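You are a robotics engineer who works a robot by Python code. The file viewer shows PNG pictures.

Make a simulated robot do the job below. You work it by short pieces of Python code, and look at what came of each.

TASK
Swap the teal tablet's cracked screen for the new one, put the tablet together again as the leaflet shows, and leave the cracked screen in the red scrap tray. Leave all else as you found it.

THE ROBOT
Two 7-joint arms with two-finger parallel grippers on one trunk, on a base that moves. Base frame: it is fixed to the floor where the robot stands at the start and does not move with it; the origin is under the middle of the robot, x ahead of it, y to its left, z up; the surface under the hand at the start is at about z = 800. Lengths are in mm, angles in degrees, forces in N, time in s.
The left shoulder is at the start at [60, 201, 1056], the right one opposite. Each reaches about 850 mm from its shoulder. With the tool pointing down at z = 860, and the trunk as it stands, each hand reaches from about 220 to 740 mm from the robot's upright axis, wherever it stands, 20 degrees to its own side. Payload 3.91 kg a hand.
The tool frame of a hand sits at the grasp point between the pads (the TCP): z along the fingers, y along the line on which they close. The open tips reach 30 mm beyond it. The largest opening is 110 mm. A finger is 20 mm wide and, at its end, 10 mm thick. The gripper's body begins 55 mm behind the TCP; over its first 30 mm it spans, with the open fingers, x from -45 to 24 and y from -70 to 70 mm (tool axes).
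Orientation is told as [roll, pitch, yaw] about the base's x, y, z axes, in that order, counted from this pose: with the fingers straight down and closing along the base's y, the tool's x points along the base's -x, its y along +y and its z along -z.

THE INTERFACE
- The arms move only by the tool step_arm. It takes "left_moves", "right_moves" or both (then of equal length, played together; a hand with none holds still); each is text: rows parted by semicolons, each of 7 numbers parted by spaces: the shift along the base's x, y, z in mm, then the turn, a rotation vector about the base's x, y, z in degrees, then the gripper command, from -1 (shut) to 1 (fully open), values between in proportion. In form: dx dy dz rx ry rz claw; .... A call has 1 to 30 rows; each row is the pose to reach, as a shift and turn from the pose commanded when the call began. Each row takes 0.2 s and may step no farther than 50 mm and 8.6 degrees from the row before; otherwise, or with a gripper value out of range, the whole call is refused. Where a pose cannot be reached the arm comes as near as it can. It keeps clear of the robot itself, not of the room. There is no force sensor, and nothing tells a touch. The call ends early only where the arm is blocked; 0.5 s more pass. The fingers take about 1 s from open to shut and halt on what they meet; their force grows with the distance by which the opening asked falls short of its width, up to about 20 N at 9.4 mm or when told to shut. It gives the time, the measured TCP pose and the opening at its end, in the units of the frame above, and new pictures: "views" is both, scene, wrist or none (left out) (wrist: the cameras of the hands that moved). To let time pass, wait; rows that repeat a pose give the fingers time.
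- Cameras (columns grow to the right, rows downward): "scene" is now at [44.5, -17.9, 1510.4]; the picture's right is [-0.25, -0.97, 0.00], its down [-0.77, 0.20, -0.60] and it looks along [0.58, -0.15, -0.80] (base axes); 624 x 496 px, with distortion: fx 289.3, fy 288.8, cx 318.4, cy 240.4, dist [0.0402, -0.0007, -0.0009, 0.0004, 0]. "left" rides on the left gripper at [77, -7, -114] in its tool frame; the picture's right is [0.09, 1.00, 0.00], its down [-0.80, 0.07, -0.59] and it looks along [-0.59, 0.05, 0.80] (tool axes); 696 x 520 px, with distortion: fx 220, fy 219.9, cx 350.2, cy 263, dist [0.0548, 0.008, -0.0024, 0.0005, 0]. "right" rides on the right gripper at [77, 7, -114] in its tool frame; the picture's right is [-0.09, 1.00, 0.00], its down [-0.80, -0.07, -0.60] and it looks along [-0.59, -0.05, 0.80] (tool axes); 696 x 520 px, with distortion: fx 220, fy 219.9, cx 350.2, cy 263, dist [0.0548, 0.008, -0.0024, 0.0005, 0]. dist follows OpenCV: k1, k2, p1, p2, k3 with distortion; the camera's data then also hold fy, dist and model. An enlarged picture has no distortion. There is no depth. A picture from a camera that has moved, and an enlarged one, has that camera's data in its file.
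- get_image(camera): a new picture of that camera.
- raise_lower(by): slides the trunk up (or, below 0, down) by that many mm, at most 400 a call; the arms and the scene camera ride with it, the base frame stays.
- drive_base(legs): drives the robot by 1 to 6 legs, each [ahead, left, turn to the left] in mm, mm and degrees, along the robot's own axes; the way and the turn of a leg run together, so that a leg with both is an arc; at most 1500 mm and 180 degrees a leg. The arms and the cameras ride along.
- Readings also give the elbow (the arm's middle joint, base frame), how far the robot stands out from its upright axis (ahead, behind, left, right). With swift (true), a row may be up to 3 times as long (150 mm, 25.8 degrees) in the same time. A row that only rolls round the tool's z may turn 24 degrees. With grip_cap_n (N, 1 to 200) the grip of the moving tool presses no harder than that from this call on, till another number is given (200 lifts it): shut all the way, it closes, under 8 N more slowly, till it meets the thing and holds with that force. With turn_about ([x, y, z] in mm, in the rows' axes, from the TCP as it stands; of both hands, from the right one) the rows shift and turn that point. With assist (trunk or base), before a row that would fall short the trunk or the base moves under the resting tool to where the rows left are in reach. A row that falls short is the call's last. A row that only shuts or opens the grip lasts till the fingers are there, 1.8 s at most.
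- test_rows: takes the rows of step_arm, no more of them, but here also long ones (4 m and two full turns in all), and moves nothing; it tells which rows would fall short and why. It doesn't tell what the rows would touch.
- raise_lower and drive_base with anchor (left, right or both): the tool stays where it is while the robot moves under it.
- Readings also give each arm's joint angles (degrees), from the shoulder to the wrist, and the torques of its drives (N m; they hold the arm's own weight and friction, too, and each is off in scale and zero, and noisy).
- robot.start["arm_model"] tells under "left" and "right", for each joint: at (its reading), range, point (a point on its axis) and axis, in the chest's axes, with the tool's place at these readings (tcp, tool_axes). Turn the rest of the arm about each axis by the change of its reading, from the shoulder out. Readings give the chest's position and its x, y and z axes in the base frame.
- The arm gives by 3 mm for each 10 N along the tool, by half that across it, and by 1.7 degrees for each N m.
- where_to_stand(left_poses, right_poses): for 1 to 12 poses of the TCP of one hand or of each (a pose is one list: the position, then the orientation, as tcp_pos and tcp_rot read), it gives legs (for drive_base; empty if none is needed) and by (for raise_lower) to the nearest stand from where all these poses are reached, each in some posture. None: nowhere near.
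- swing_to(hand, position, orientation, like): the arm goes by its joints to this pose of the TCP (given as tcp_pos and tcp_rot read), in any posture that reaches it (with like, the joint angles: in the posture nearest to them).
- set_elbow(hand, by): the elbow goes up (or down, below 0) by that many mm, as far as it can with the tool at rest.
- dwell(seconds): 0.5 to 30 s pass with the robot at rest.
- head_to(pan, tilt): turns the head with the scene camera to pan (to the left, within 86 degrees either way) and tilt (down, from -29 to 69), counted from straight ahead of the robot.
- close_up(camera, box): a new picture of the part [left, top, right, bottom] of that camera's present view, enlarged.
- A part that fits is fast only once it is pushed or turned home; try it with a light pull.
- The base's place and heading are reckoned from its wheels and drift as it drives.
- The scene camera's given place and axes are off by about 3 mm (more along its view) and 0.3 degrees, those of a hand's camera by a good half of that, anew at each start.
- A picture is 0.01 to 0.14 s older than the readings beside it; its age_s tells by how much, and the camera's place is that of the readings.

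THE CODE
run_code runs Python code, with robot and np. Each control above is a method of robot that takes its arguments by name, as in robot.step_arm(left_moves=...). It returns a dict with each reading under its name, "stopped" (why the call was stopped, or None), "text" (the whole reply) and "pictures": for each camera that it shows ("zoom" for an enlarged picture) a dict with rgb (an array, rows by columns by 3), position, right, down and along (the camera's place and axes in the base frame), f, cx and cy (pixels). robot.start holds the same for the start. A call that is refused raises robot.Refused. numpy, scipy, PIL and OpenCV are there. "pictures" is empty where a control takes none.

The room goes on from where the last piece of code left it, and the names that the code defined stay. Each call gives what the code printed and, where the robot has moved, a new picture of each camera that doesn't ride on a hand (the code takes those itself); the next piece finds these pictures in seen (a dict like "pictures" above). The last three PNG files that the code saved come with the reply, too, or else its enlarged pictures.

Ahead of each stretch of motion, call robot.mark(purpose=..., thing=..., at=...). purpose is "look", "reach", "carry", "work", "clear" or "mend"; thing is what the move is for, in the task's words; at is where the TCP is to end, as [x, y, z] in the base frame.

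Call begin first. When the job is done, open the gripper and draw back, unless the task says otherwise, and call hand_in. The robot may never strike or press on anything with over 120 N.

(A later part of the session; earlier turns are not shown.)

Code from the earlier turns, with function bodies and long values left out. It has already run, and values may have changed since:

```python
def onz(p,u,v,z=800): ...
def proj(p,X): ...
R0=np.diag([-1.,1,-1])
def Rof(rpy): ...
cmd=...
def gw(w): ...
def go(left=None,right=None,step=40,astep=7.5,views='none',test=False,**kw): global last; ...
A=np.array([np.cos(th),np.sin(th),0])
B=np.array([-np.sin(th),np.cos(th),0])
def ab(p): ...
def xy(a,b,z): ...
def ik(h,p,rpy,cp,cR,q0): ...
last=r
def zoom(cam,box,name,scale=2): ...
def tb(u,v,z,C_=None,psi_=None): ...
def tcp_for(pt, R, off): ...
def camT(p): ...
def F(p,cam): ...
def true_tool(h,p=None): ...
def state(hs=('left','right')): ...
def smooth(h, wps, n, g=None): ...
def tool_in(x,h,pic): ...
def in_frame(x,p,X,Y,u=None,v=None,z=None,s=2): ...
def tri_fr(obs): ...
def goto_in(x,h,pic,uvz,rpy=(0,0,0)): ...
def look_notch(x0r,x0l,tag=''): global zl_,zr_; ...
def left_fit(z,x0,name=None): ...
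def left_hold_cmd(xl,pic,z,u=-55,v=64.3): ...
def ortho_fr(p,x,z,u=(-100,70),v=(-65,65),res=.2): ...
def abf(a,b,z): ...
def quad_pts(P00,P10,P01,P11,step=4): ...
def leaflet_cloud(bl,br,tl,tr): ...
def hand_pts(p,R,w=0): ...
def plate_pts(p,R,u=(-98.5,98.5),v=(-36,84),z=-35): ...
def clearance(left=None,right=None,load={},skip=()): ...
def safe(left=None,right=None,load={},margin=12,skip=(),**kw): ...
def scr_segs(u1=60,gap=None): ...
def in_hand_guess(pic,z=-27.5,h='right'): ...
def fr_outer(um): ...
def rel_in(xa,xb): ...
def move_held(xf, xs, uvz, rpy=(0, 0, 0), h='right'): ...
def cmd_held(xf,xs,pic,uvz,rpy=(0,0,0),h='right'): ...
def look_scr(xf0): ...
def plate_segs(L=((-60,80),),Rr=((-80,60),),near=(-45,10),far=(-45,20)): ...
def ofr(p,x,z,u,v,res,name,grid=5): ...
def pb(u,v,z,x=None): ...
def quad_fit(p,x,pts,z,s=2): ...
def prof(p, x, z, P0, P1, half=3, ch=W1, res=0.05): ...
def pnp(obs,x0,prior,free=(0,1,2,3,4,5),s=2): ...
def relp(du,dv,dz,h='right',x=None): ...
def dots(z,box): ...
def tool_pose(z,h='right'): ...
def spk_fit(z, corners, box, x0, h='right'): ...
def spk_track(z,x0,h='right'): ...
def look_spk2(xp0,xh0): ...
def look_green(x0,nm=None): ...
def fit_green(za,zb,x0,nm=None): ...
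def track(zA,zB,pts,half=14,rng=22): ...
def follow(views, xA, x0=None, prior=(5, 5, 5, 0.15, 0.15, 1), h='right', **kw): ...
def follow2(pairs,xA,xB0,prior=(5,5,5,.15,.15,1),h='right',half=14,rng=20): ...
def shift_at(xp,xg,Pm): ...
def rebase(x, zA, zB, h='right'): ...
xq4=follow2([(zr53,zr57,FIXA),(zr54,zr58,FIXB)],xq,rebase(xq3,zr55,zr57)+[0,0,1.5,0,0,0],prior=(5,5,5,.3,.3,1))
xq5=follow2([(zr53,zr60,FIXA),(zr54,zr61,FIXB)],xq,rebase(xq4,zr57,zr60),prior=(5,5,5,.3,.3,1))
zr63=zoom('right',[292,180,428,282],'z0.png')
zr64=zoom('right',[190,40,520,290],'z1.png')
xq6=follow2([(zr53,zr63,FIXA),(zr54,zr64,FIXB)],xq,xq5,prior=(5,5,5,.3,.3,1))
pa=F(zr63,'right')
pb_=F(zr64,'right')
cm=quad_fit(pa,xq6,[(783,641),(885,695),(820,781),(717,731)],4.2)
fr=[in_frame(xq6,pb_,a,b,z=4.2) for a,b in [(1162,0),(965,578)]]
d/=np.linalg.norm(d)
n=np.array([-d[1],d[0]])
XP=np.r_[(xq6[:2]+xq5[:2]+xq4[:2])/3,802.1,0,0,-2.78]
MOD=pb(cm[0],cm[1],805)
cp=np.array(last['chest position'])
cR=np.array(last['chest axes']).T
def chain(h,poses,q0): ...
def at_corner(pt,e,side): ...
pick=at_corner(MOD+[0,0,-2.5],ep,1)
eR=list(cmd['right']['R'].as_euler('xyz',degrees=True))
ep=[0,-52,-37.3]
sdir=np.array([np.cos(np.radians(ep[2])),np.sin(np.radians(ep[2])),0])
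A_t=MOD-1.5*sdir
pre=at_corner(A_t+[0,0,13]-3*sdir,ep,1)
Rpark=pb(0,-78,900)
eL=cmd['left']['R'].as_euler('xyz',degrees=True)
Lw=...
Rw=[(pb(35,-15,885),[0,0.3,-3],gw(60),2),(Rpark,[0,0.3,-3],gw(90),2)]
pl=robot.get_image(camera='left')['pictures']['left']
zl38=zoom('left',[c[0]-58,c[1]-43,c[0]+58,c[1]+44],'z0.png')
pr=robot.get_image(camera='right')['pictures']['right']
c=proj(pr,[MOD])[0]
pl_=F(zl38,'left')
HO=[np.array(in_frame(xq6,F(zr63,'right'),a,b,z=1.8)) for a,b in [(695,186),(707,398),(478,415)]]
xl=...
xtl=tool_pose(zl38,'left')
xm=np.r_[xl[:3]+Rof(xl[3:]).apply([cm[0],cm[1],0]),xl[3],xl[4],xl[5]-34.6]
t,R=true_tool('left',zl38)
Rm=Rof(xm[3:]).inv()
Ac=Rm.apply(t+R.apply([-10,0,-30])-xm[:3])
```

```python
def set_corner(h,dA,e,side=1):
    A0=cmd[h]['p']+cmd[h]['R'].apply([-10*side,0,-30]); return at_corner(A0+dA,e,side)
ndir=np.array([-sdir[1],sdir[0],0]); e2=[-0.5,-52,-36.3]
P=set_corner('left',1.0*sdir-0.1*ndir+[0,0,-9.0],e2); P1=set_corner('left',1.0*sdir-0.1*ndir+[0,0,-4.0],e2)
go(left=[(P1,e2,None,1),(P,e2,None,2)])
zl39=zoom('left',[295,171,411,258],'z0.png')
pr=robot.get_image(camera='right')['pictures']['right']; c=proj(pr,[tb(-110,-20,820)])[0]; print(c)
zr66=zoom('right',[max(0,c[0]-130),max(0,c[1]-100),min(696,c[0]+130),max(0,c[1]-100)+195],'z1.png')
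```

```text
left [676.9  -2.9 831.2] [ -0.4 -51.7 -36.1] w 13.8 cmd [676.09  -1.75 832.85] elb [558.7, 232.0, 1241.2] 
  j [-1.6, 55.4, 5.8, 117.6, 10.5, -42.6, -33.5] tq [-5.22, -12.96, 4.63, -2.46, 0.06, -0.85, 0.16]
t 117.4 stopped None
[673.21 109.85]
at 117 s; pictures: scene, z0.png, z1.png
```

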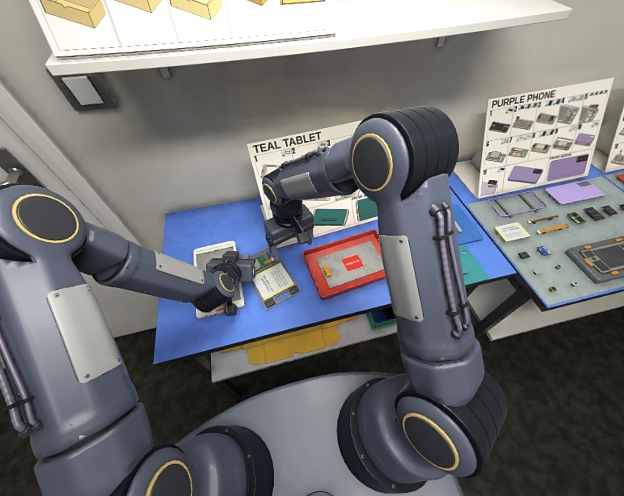

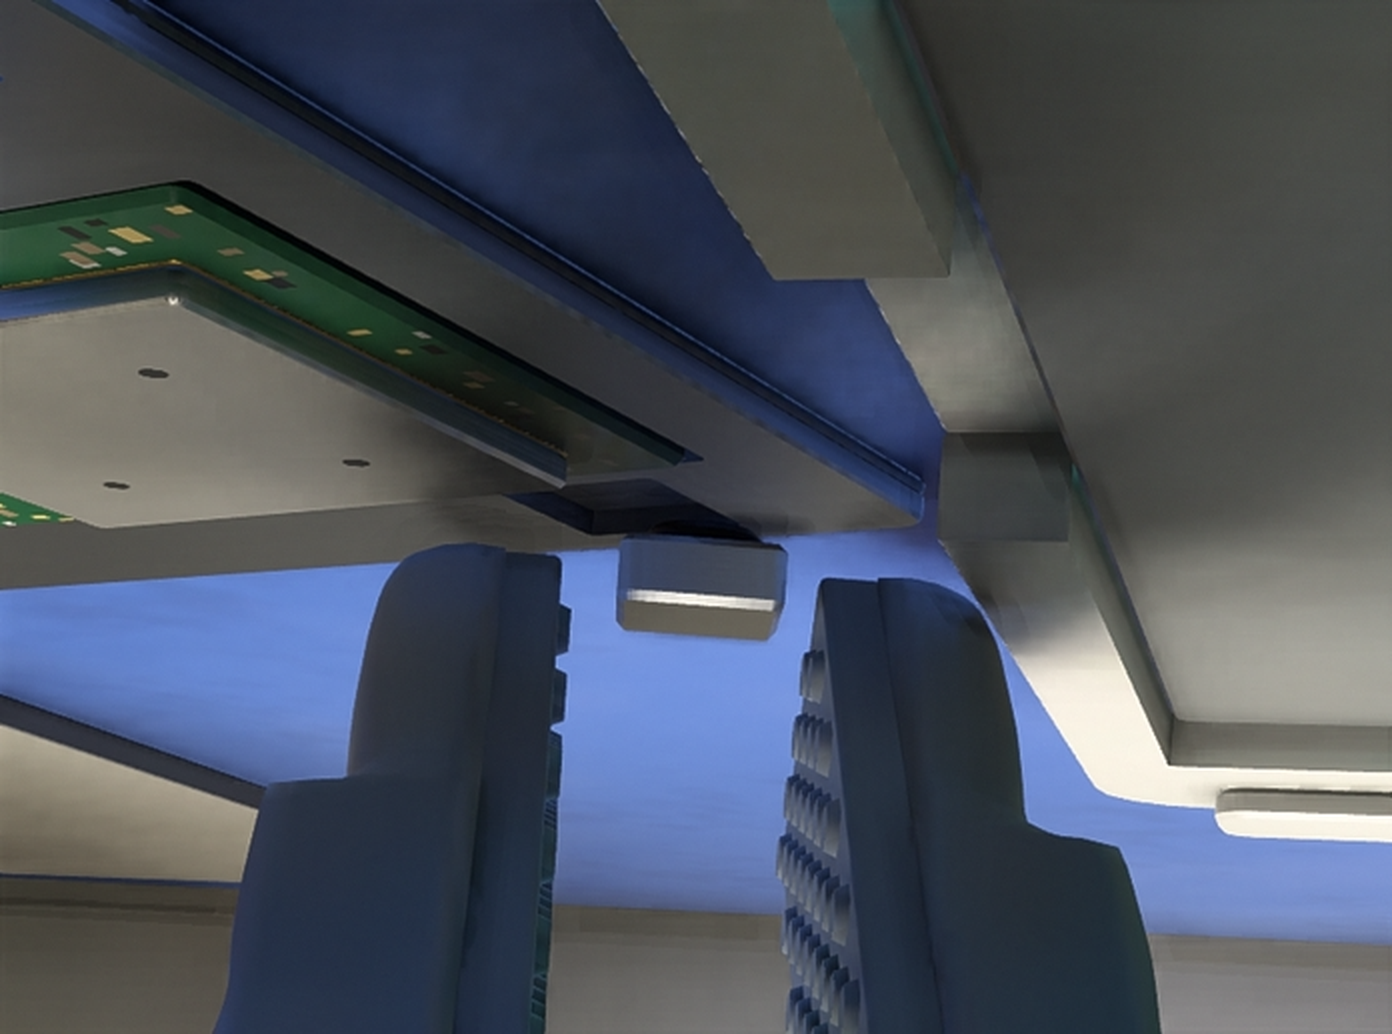

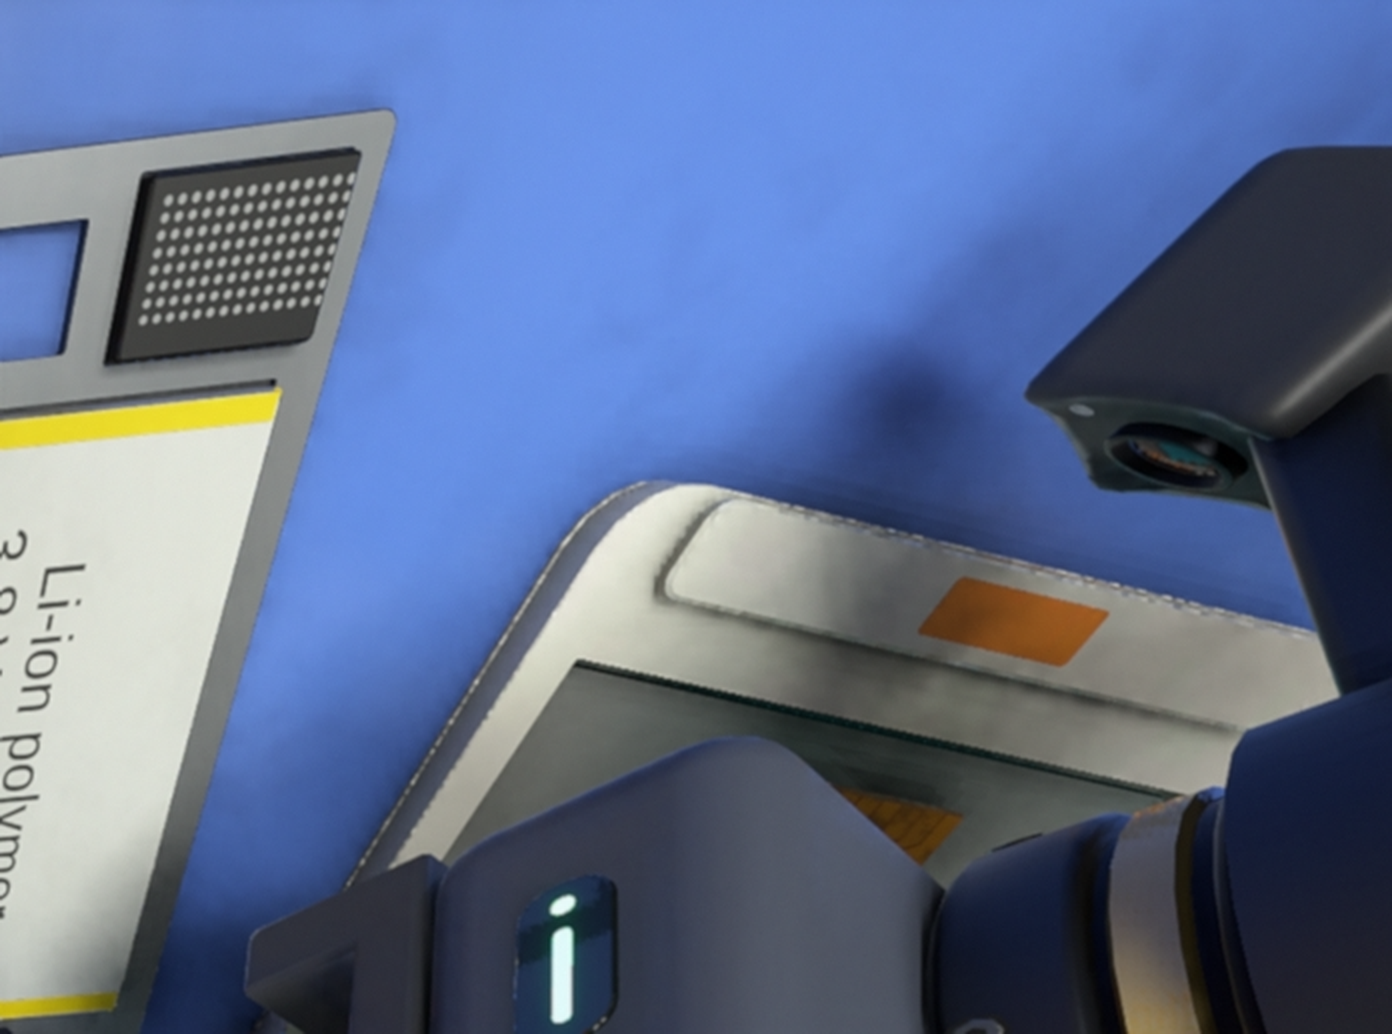

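```python
pl_=F(zl39,'left')
for pri in ([5,5,5,.3,.3,.5],[5,5,5,.08,.08,.2]):
    xl=pnp([(pl_,HO[0],(153,373)),(pl_,HO[1],(356,462)),(pl_,HO[2],(116,485)),(pl_,(75.95,30.45,0),(503,494)),(pl_,(86.75,30.45,0),(592,534)),(pl_,(75.95,41.3,0),(650,479)),(pl_,(73.75,46.4,0),(704,460)),(pl_,(30.5,46.4,0),(187,179)),(pl_,in_frame(xq6,F(zr63,'right'),845,91,z=.35),(258,274)),(pl_,in_frame(xq6,F(zr63,'right'),810,7,z=.35),(130,236))],XP,pri)
    xm=np.r_[xl[:3]+Rof(xl[3:]).apply([cm[0]-.5,cm[1],0]),xl[3],xl[4],xl[5]-34.6]
    print('near face',[in_frame(xm,pl_,a,b,u=-5) for a,b in [(620,533),(788,546),(616,596),(786,606)]])
    t,R=true_tool('left',zl39); Rm=Rof(xm[3:]).inv(); Ac=Rm.apply(t+R.apply([-10,0,-30])-xm[:3]); print('corner A in module frame',Ac,(Rm*R).as_euler('xyz',degrees=True))
```

```text
pnp [601.93 -46.93 803.17  -0.42   0.53  -2.59] res mm [ 0.05 -0.26  0.19 -0.29  0.06 -0.14 -0.76  0.03 -0.15  0.29  0.01  0.02
  0.32  0.07 -0.44  0.02  0.05  0.05 -0.02  0.06]
near face [array([-5. , -5.4,  1.6]), array([-5.  ,  4.46,  1.56]), array([-5.  , -5.39,  5.29]), array([-5.  ,  4.57,  5.09])]
corner A in module frame [-1.31 -0.98  2.13] [  0.2  -52.4    0.65]
pnp [602.31 -47.27 802.37  -0.02   0.12  -2.6 ] res mm [ 0.08 -0.36  0.16 -0.29  0.09 -0.27 -0.81  0.13 -0.22  0.45 -0.07  0.19
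  0.23  0.27 -0.4  -0.04  0.07  0.01  0.03 -0.04]
near face [array([-5.  , -5.34,  1.44]), array([-5.  ,  4.56,  1.34]), array([-5.  , -5.3 ,  5.16]), array([-5.  ,  4.69,  4.88])]
corner A in module frame [-1.81 -0.92  2.04] [ -0.45 -51.97   1.16]
at 117 s; pictures: none, as the robot has not moved
```

```python
p_=cmd['left']['p'].copy()
go(left=[(p_+[0,0,-0.8],None,None,1),(None,None,-1,1)],grip_cap_n=8)
zl40=zoom('left',[295,171,411,258],'z0.png')
assert 8<last['left_width']<11
go(left=[(p_+[0,0,12],None,None,2)])
zl41=zoom('left',[295,171,411,258],'z1.png')
```

```text
left [675.9  -2.9 829.9] [ -0.4 -51.8 -36. ] w 9.3 cmd [676.09  -1.75 832.05] elb [554.5, 230.2, 1235.3] 
  j [-1.5, 55.6, 5.8, 117.5, 10.3, -42.8, -33.4] tq [-4.88, -12.66, 4.35, -1.91, 0.09, -0.69, 0.18]
t 118.3 stopped None
left [674.3  -2.3 842.7] [ -0.4 -51.7 -36. ] w 8.9 cmd [676.09  -1.75 844.85] elb [548.2, 232.4, 1249.7] 
  j [-2.4, 53.3, 5.7, 118.4, 11.7, -41.3, -33.8] tq [-5.75, -13.87, 4.79, -3.07, 0.01, -0.75, 0.07]
t 119.1 stopped None
at 119 s; pictures: scene, z0.png, z1.png
```

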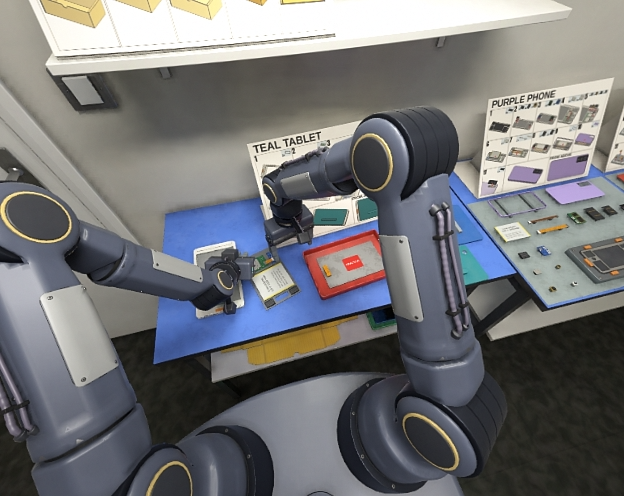

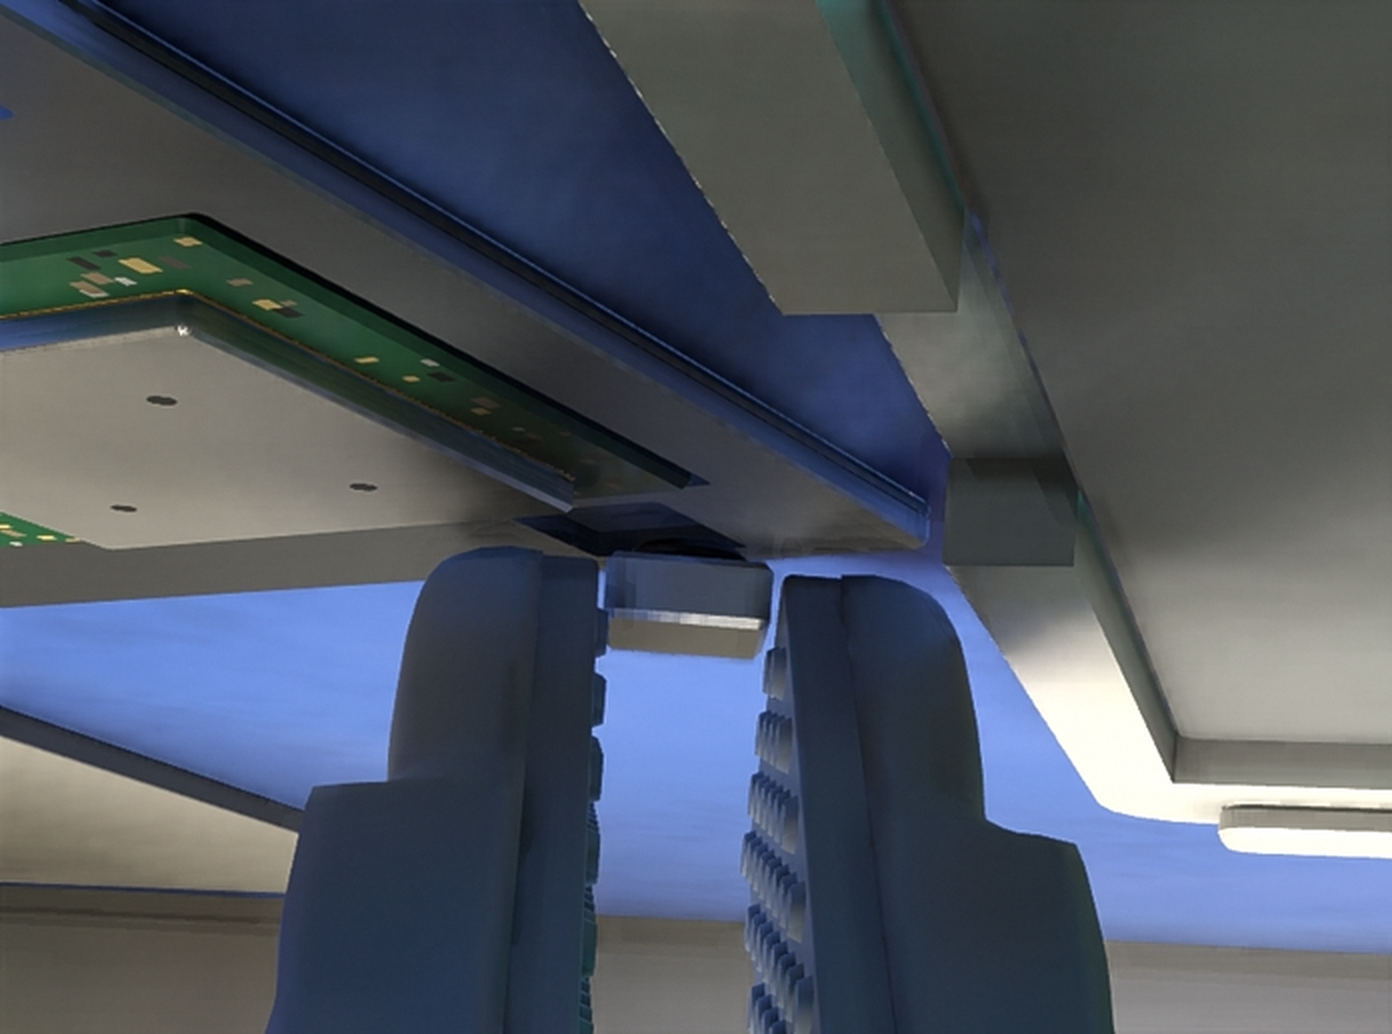

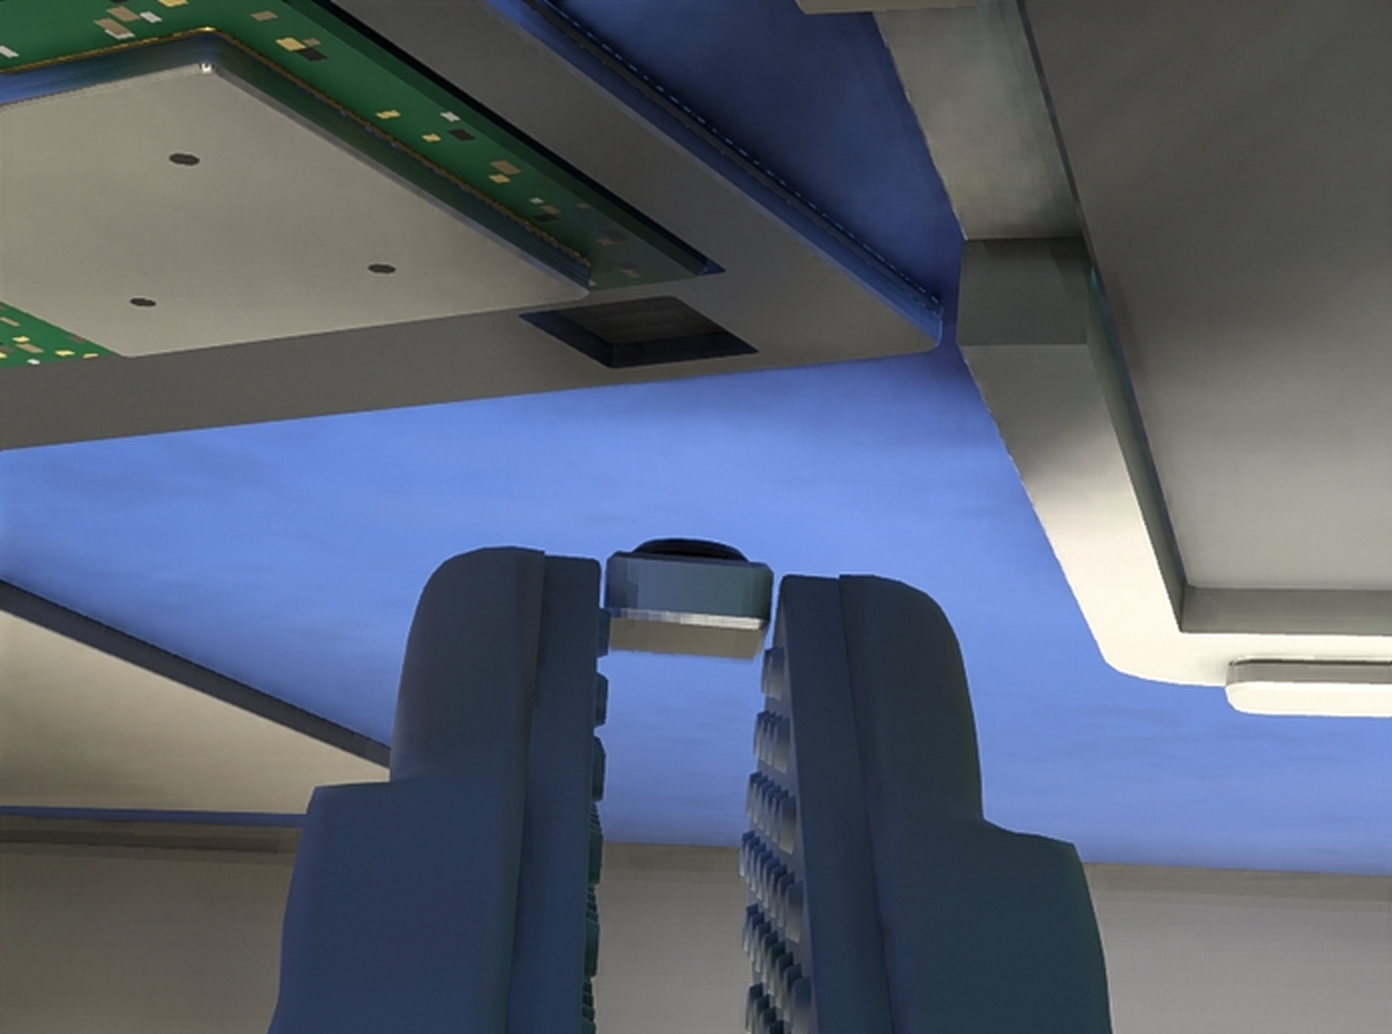

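```python
sc=F(robot.get_image(camera='scene')['pictures']['scene'],'scene')
print([np.round(ab(onz(sc,u,v,800))) for u,v in [(165,214),(160,290),(155,362),(210,351)]])
er=[0,75,70]; spot=xy(466,384,800)
# the finger's lowest corner then stands 20 mm over the spot
end=at_corner(spot+[0,0,22],er,-1)
eL=cmd['left']['R'].as_euler('xyz',degrees=True); p0=cmd['left']['p']
Lw=[(p0*.8+end*.2+[0,0,18],[0,-32,-22],-1),(p0*.4+end*.6+[0,0,28],[0,22,22],-1),(end,er,-1)]
path=smooth('left',Lw,None); print(len(path),clearance(Lw,None))
def lowest(p,R,w=10):
    P=hand_pts(p,R,w); P=np.r_[P,p+np.array([[-45,y,-55] for y in (-20,20)])@(R.as_matrix()@R0).T]; a=np.c_[P@A,P@B]
    on=(a[:,0]>415)&(a[:,1]<450); return round(P[on,2].min()-800,1)
print([lowest(p,R) for p,R,g in path], lowest(end-[0,0,20],Rof(er)))
r=go(left=path,step=50,astep=8.6,test=True)
```

```text
[array([907., 442., 800.]), array([621., 444., 800.]), array([431., 444., 800.]), array([421., 323., 800.])]
21 {('left', 'leaflet'): (76.3, 0.0), ('left', 'tray'): (134.1, 0.0), ('left', 'printer'): (480.6, 0.0), ('left', 'shelf'): (189.9, 8.5), 'hands': (24.8, 0.0)}
[np.float64(23.4), np.float64(28.1), np.float64(30.9), np.float64(31.9), np.float64(33.1), np.float64(34.4), np.float64(36.0), np.float64(37.7), np.float64(38.0), np.float64(37.9), np.float64(37.9), np.float64(38.0), np.float64(37.9), np.float64(37.2), np.float64(36.0), np.float64(34.3), np.float64(32.3), np.float64(30.0), np.float64(27.5), np.float64(24.8), np.float64(22.0)] 2.0
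every row is in reach
at 119 s; pictures: scene
```

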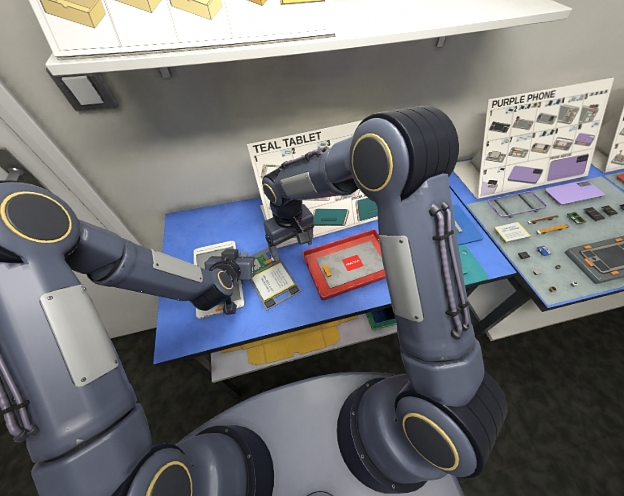

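```python
robot.mark(purpose='mend',thing='camera module',at=[float(v) for v in end-[0,0,17]])
safe(left=Lw,margin=15)
state(('left',))
zl42=zoom('left',[295,171,411,258],'z0.png')
sc=robot.get_image(camera='scene')['pictures']['scene']; c=proj(sc,[spot+[0,0,20]])[0]; print(c)
zs35=zoom('scene',[c[0]-60,c[1]-45,c[0]+44,c[1]+38],'z1.png')
```

```text
{('left', 'leaflet'): (76.3, 0.0), 'hands': (24.8, 0.0)}
left [575.9 230.6 836.9] [ 0.7 75.1 70.2] w 8.9 cmd [576.12 232.21 839.42] elb [590.7, 290.5, 1172.6] 
  j [15.6, 63.2, -43.6, 97.4, 60.3, 100.7, 1.0] tq [-4.89, -14.31, -0.17, -1.87, 0.39, 1.23, 0.14]
t 123.9 stopped None
left uvz [-150.42  117.78  837.5 ] rpy [ 0.78 75.29 70.38] dev [ 0.88 -1.24 -1.93] [-0.21  0.29 -0.38] w 8.9
[179.24 334.89]
at 124 s; pictures: scene, z0.png, z1.png
```

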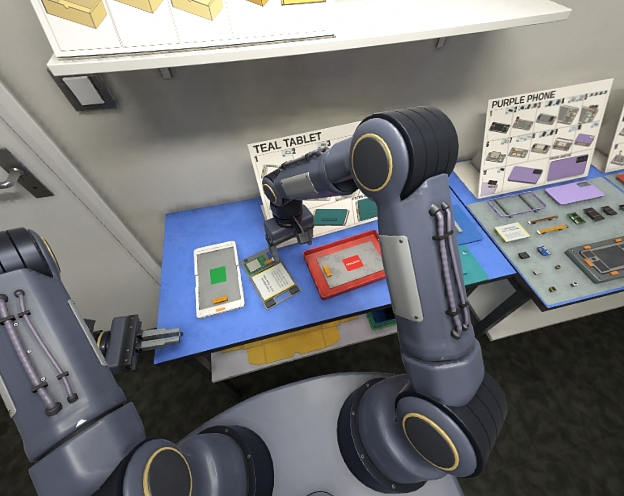

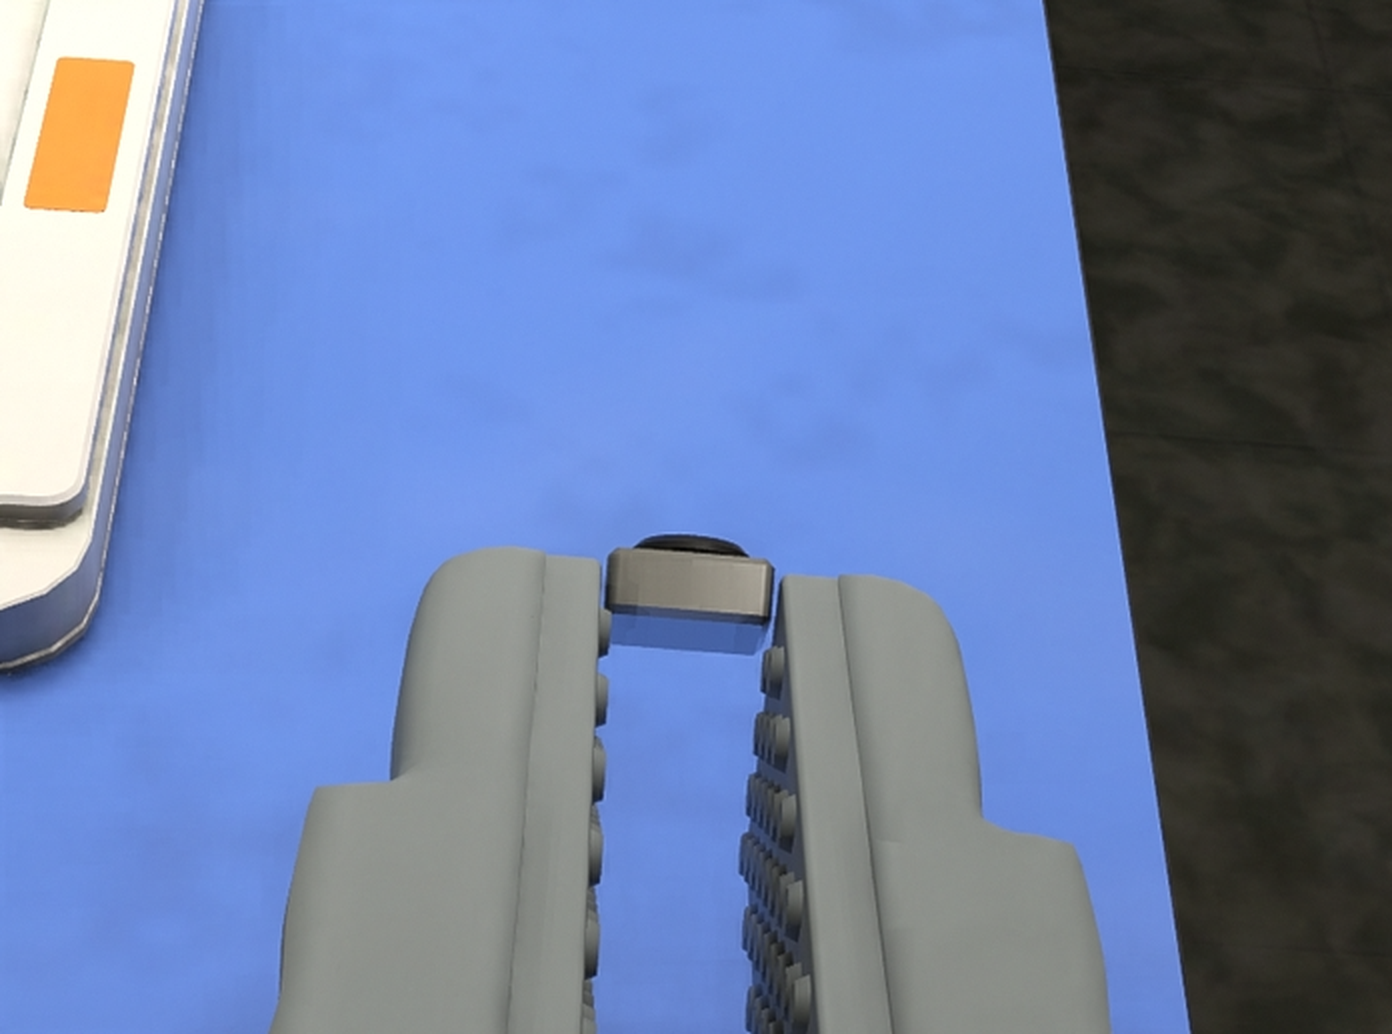

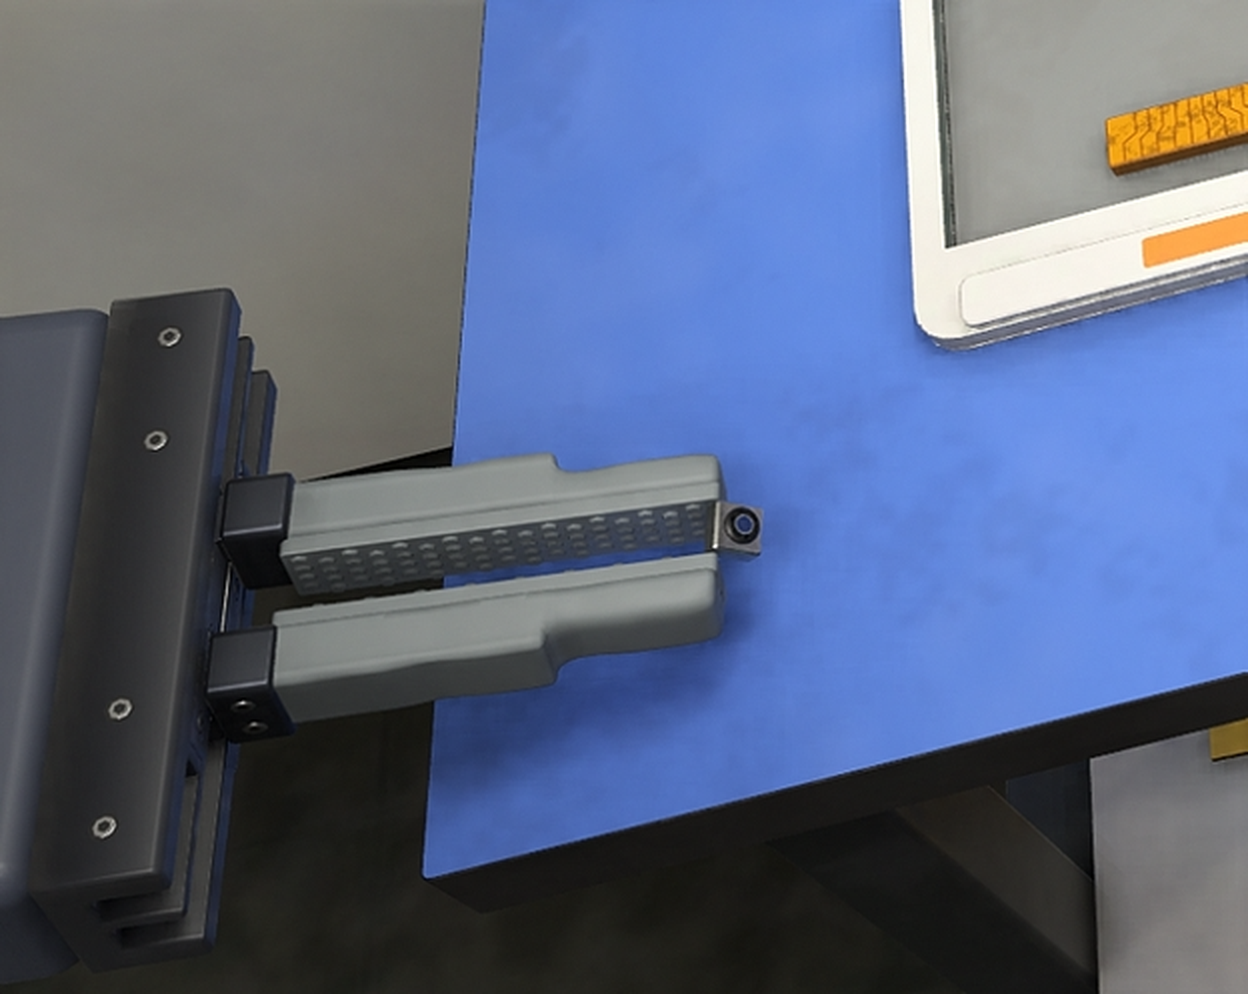

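```python
p_=cmd['left']['p'].copy()
go(left=[(p_+[0,0,-12],None,None,1),(p_+[0,0,-17.8],None,None,2),(None,None,gw(22),1)])
zl43=zoom('left',[295,171,411,258],'z0.png')
zs36=zoom('scene',[c[0]-60,c[1]-45,c[0]+44,c[1]+38],'z1.png')
```

```text
left [576.5 231.9 819.3] [ 1.3 75.3 70.8] w 22.1 cmd [576.12 232.21 821.62] elb [598.0, 296.1, 1155.8] 
  j [17.0, 65.6, -42.6, 95.8, 60.9, 99.9, 0.3] tq [-5.59, -14.72, 0.53, -1.55, 0.29, 1.07, 0.13]
t 125.3 stopped None
at 126 s; pictures: scene, z0.png, z1.png
```

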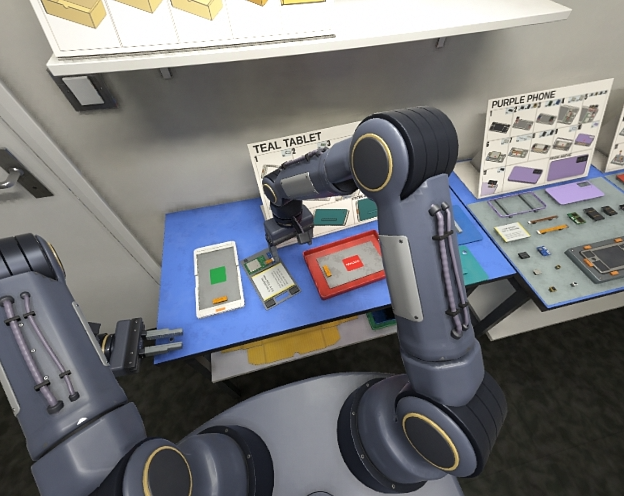

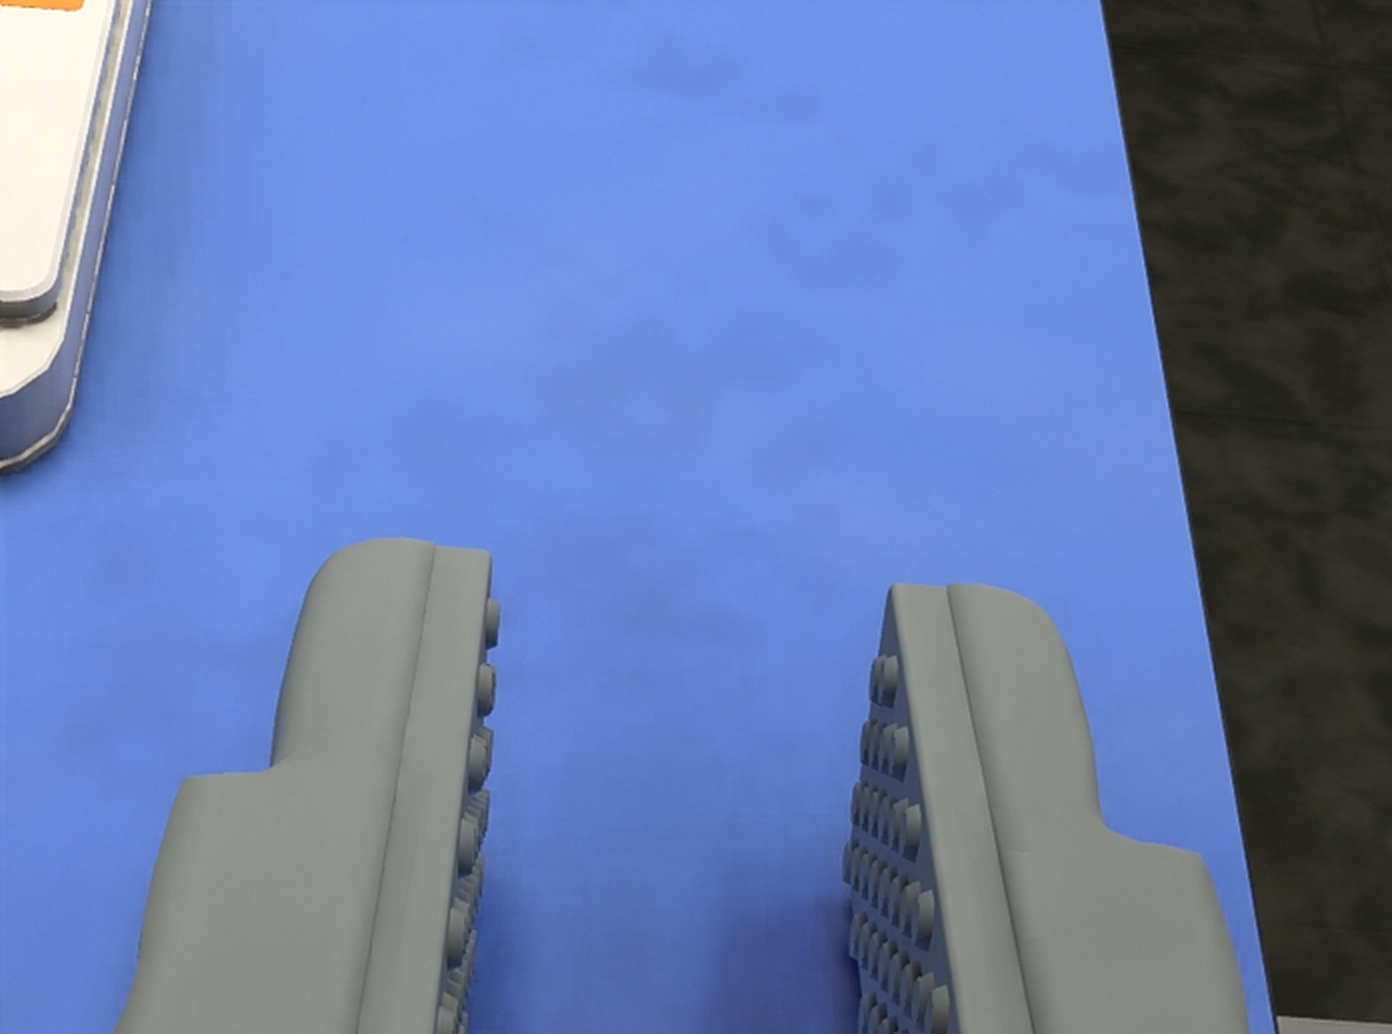

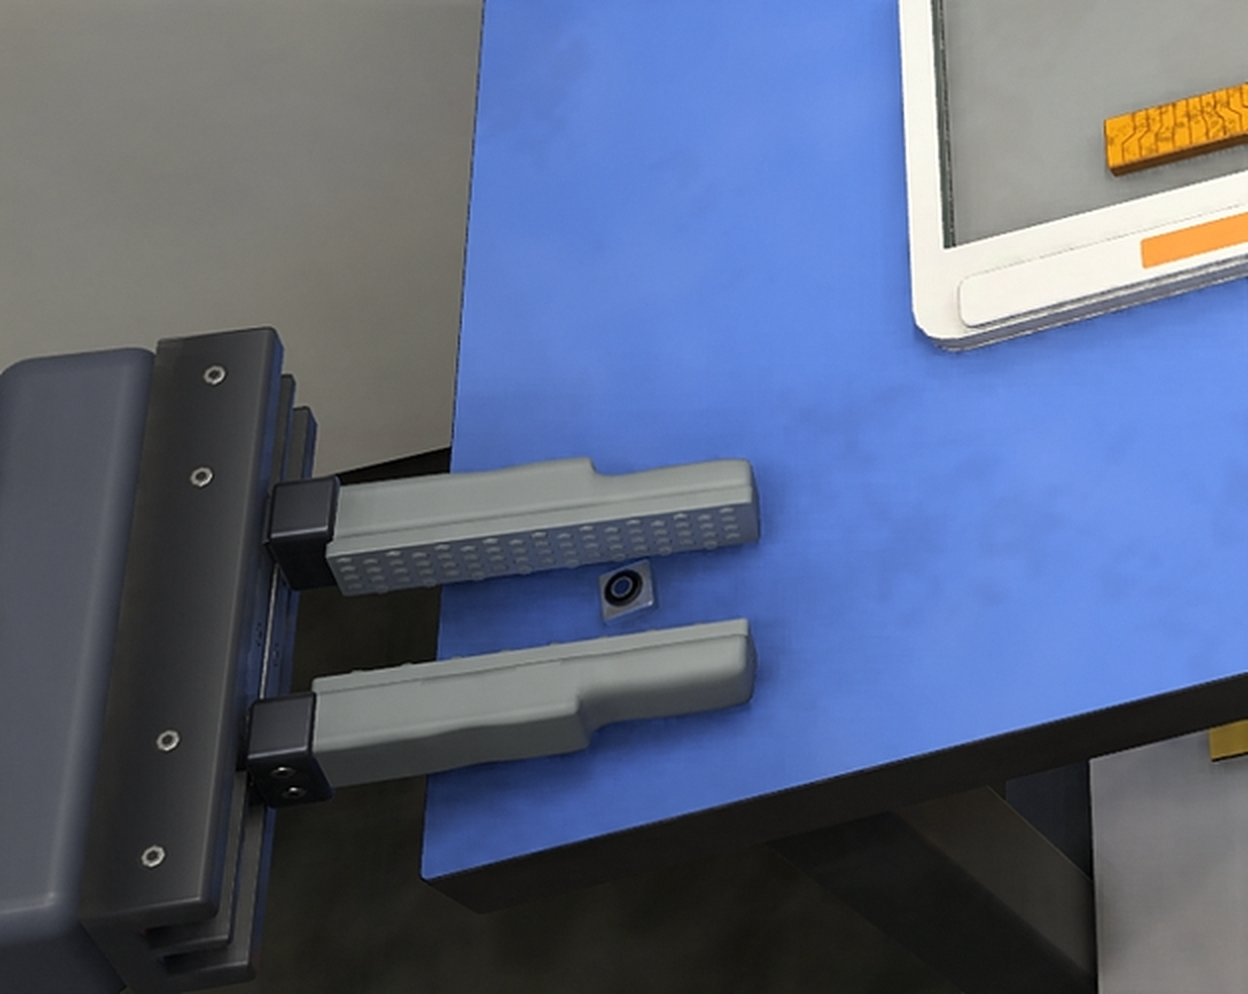

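```python
ps_=F(zs36,'scene'); x00=np.array([0,0,800,0,0,0.])
cm2=quad_fit(ps_,x00,[(605,620),(599,578),(648,560),(654,602)],3.5); print(ab(cm2))
Q4=np.array([in_frame(x00,ps_,a,b,z=3.5) for a,b in [(605,620),(599,578),(648,560),(654,602)]])
ym=np.mean([np.degrees(np.arctan2(*(Q4[1]-Q4[0]+Q4[2]-Q4[3])[1::-1])),np.degrees(np.arctan2(*(Q4[3]-Q4[0]+Q4[2]-Q4[1])[1::-1]))+90]); print(ym)
fw=np.array([np.cos(np.radians(ym)),np.sin(np.radians(ym)),0])
hov=np.array([cm2[0],cm2[1],845.])+2.3*fw; p0=cmd['left']['p'].copy()
Lw=[(p0+[0,0,16],[0,73,68],gw(22),1.5),((p0+hov)/2+[0,0,28],[0,36,28],gw(19)),(hov,[0,0,ym],gw(17))]
path=smooth('left',Lw,None); print(len(path),[lowest(p,R,20) for p,R,g in path])
robot.mark(purpose='mend',thing='camera module',at=[float(hov[0]),float(hov[1]),833.0])
r=go(left=path,step=50,astep=8.6,test=True)
if 'every row' in r['text']:
    safe(left=Lw,margin=15)
    zl44=zoom('left',[295,171,411,258],'z0.png'); zl45=zoom('left',[130,130,400,332],'z1.png')
```

```text
c [582.52 229.     3.5 ] len 9.300569951949099 9.554248858364634 dirs -10.805961853636349 -102.37449521248726
[473.38 409.49   3.5 ]
-11.590228533061804
18 [np.float64(13.7), np.float64(19.9), np.float64(23.5), np.float64(26.3), np.float64(28.5), np.float64(30.0), np.float64(31.0), np.float64(31.5), np.float64(31.6), np.float64(31.2), np.float64(30.3), np.float64(29.2), np.float64(27.8), np.float64(26.0), np.float64(23.9), np.float64(21.4), np.float64(18.4), np.float64(15.0)]
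every row is in reach
{}
left [584.5 227.9 842.2] [  0.5   0.1 -11.6] w 17.7 cmd [584.78 228.54 845.  ] elb [451.2, 172.7, 1325.8] 
  j [-31.7, 44.1, -54.3, 122.9, 33.1, 26.9, -32.8] tq [-4.3, -9.54, 0.03, -3.38, 0.26, 0.05, 0.17]
t 129.8 stopped None
at 130 s; pictures: scene, z0.png, z1.png
```

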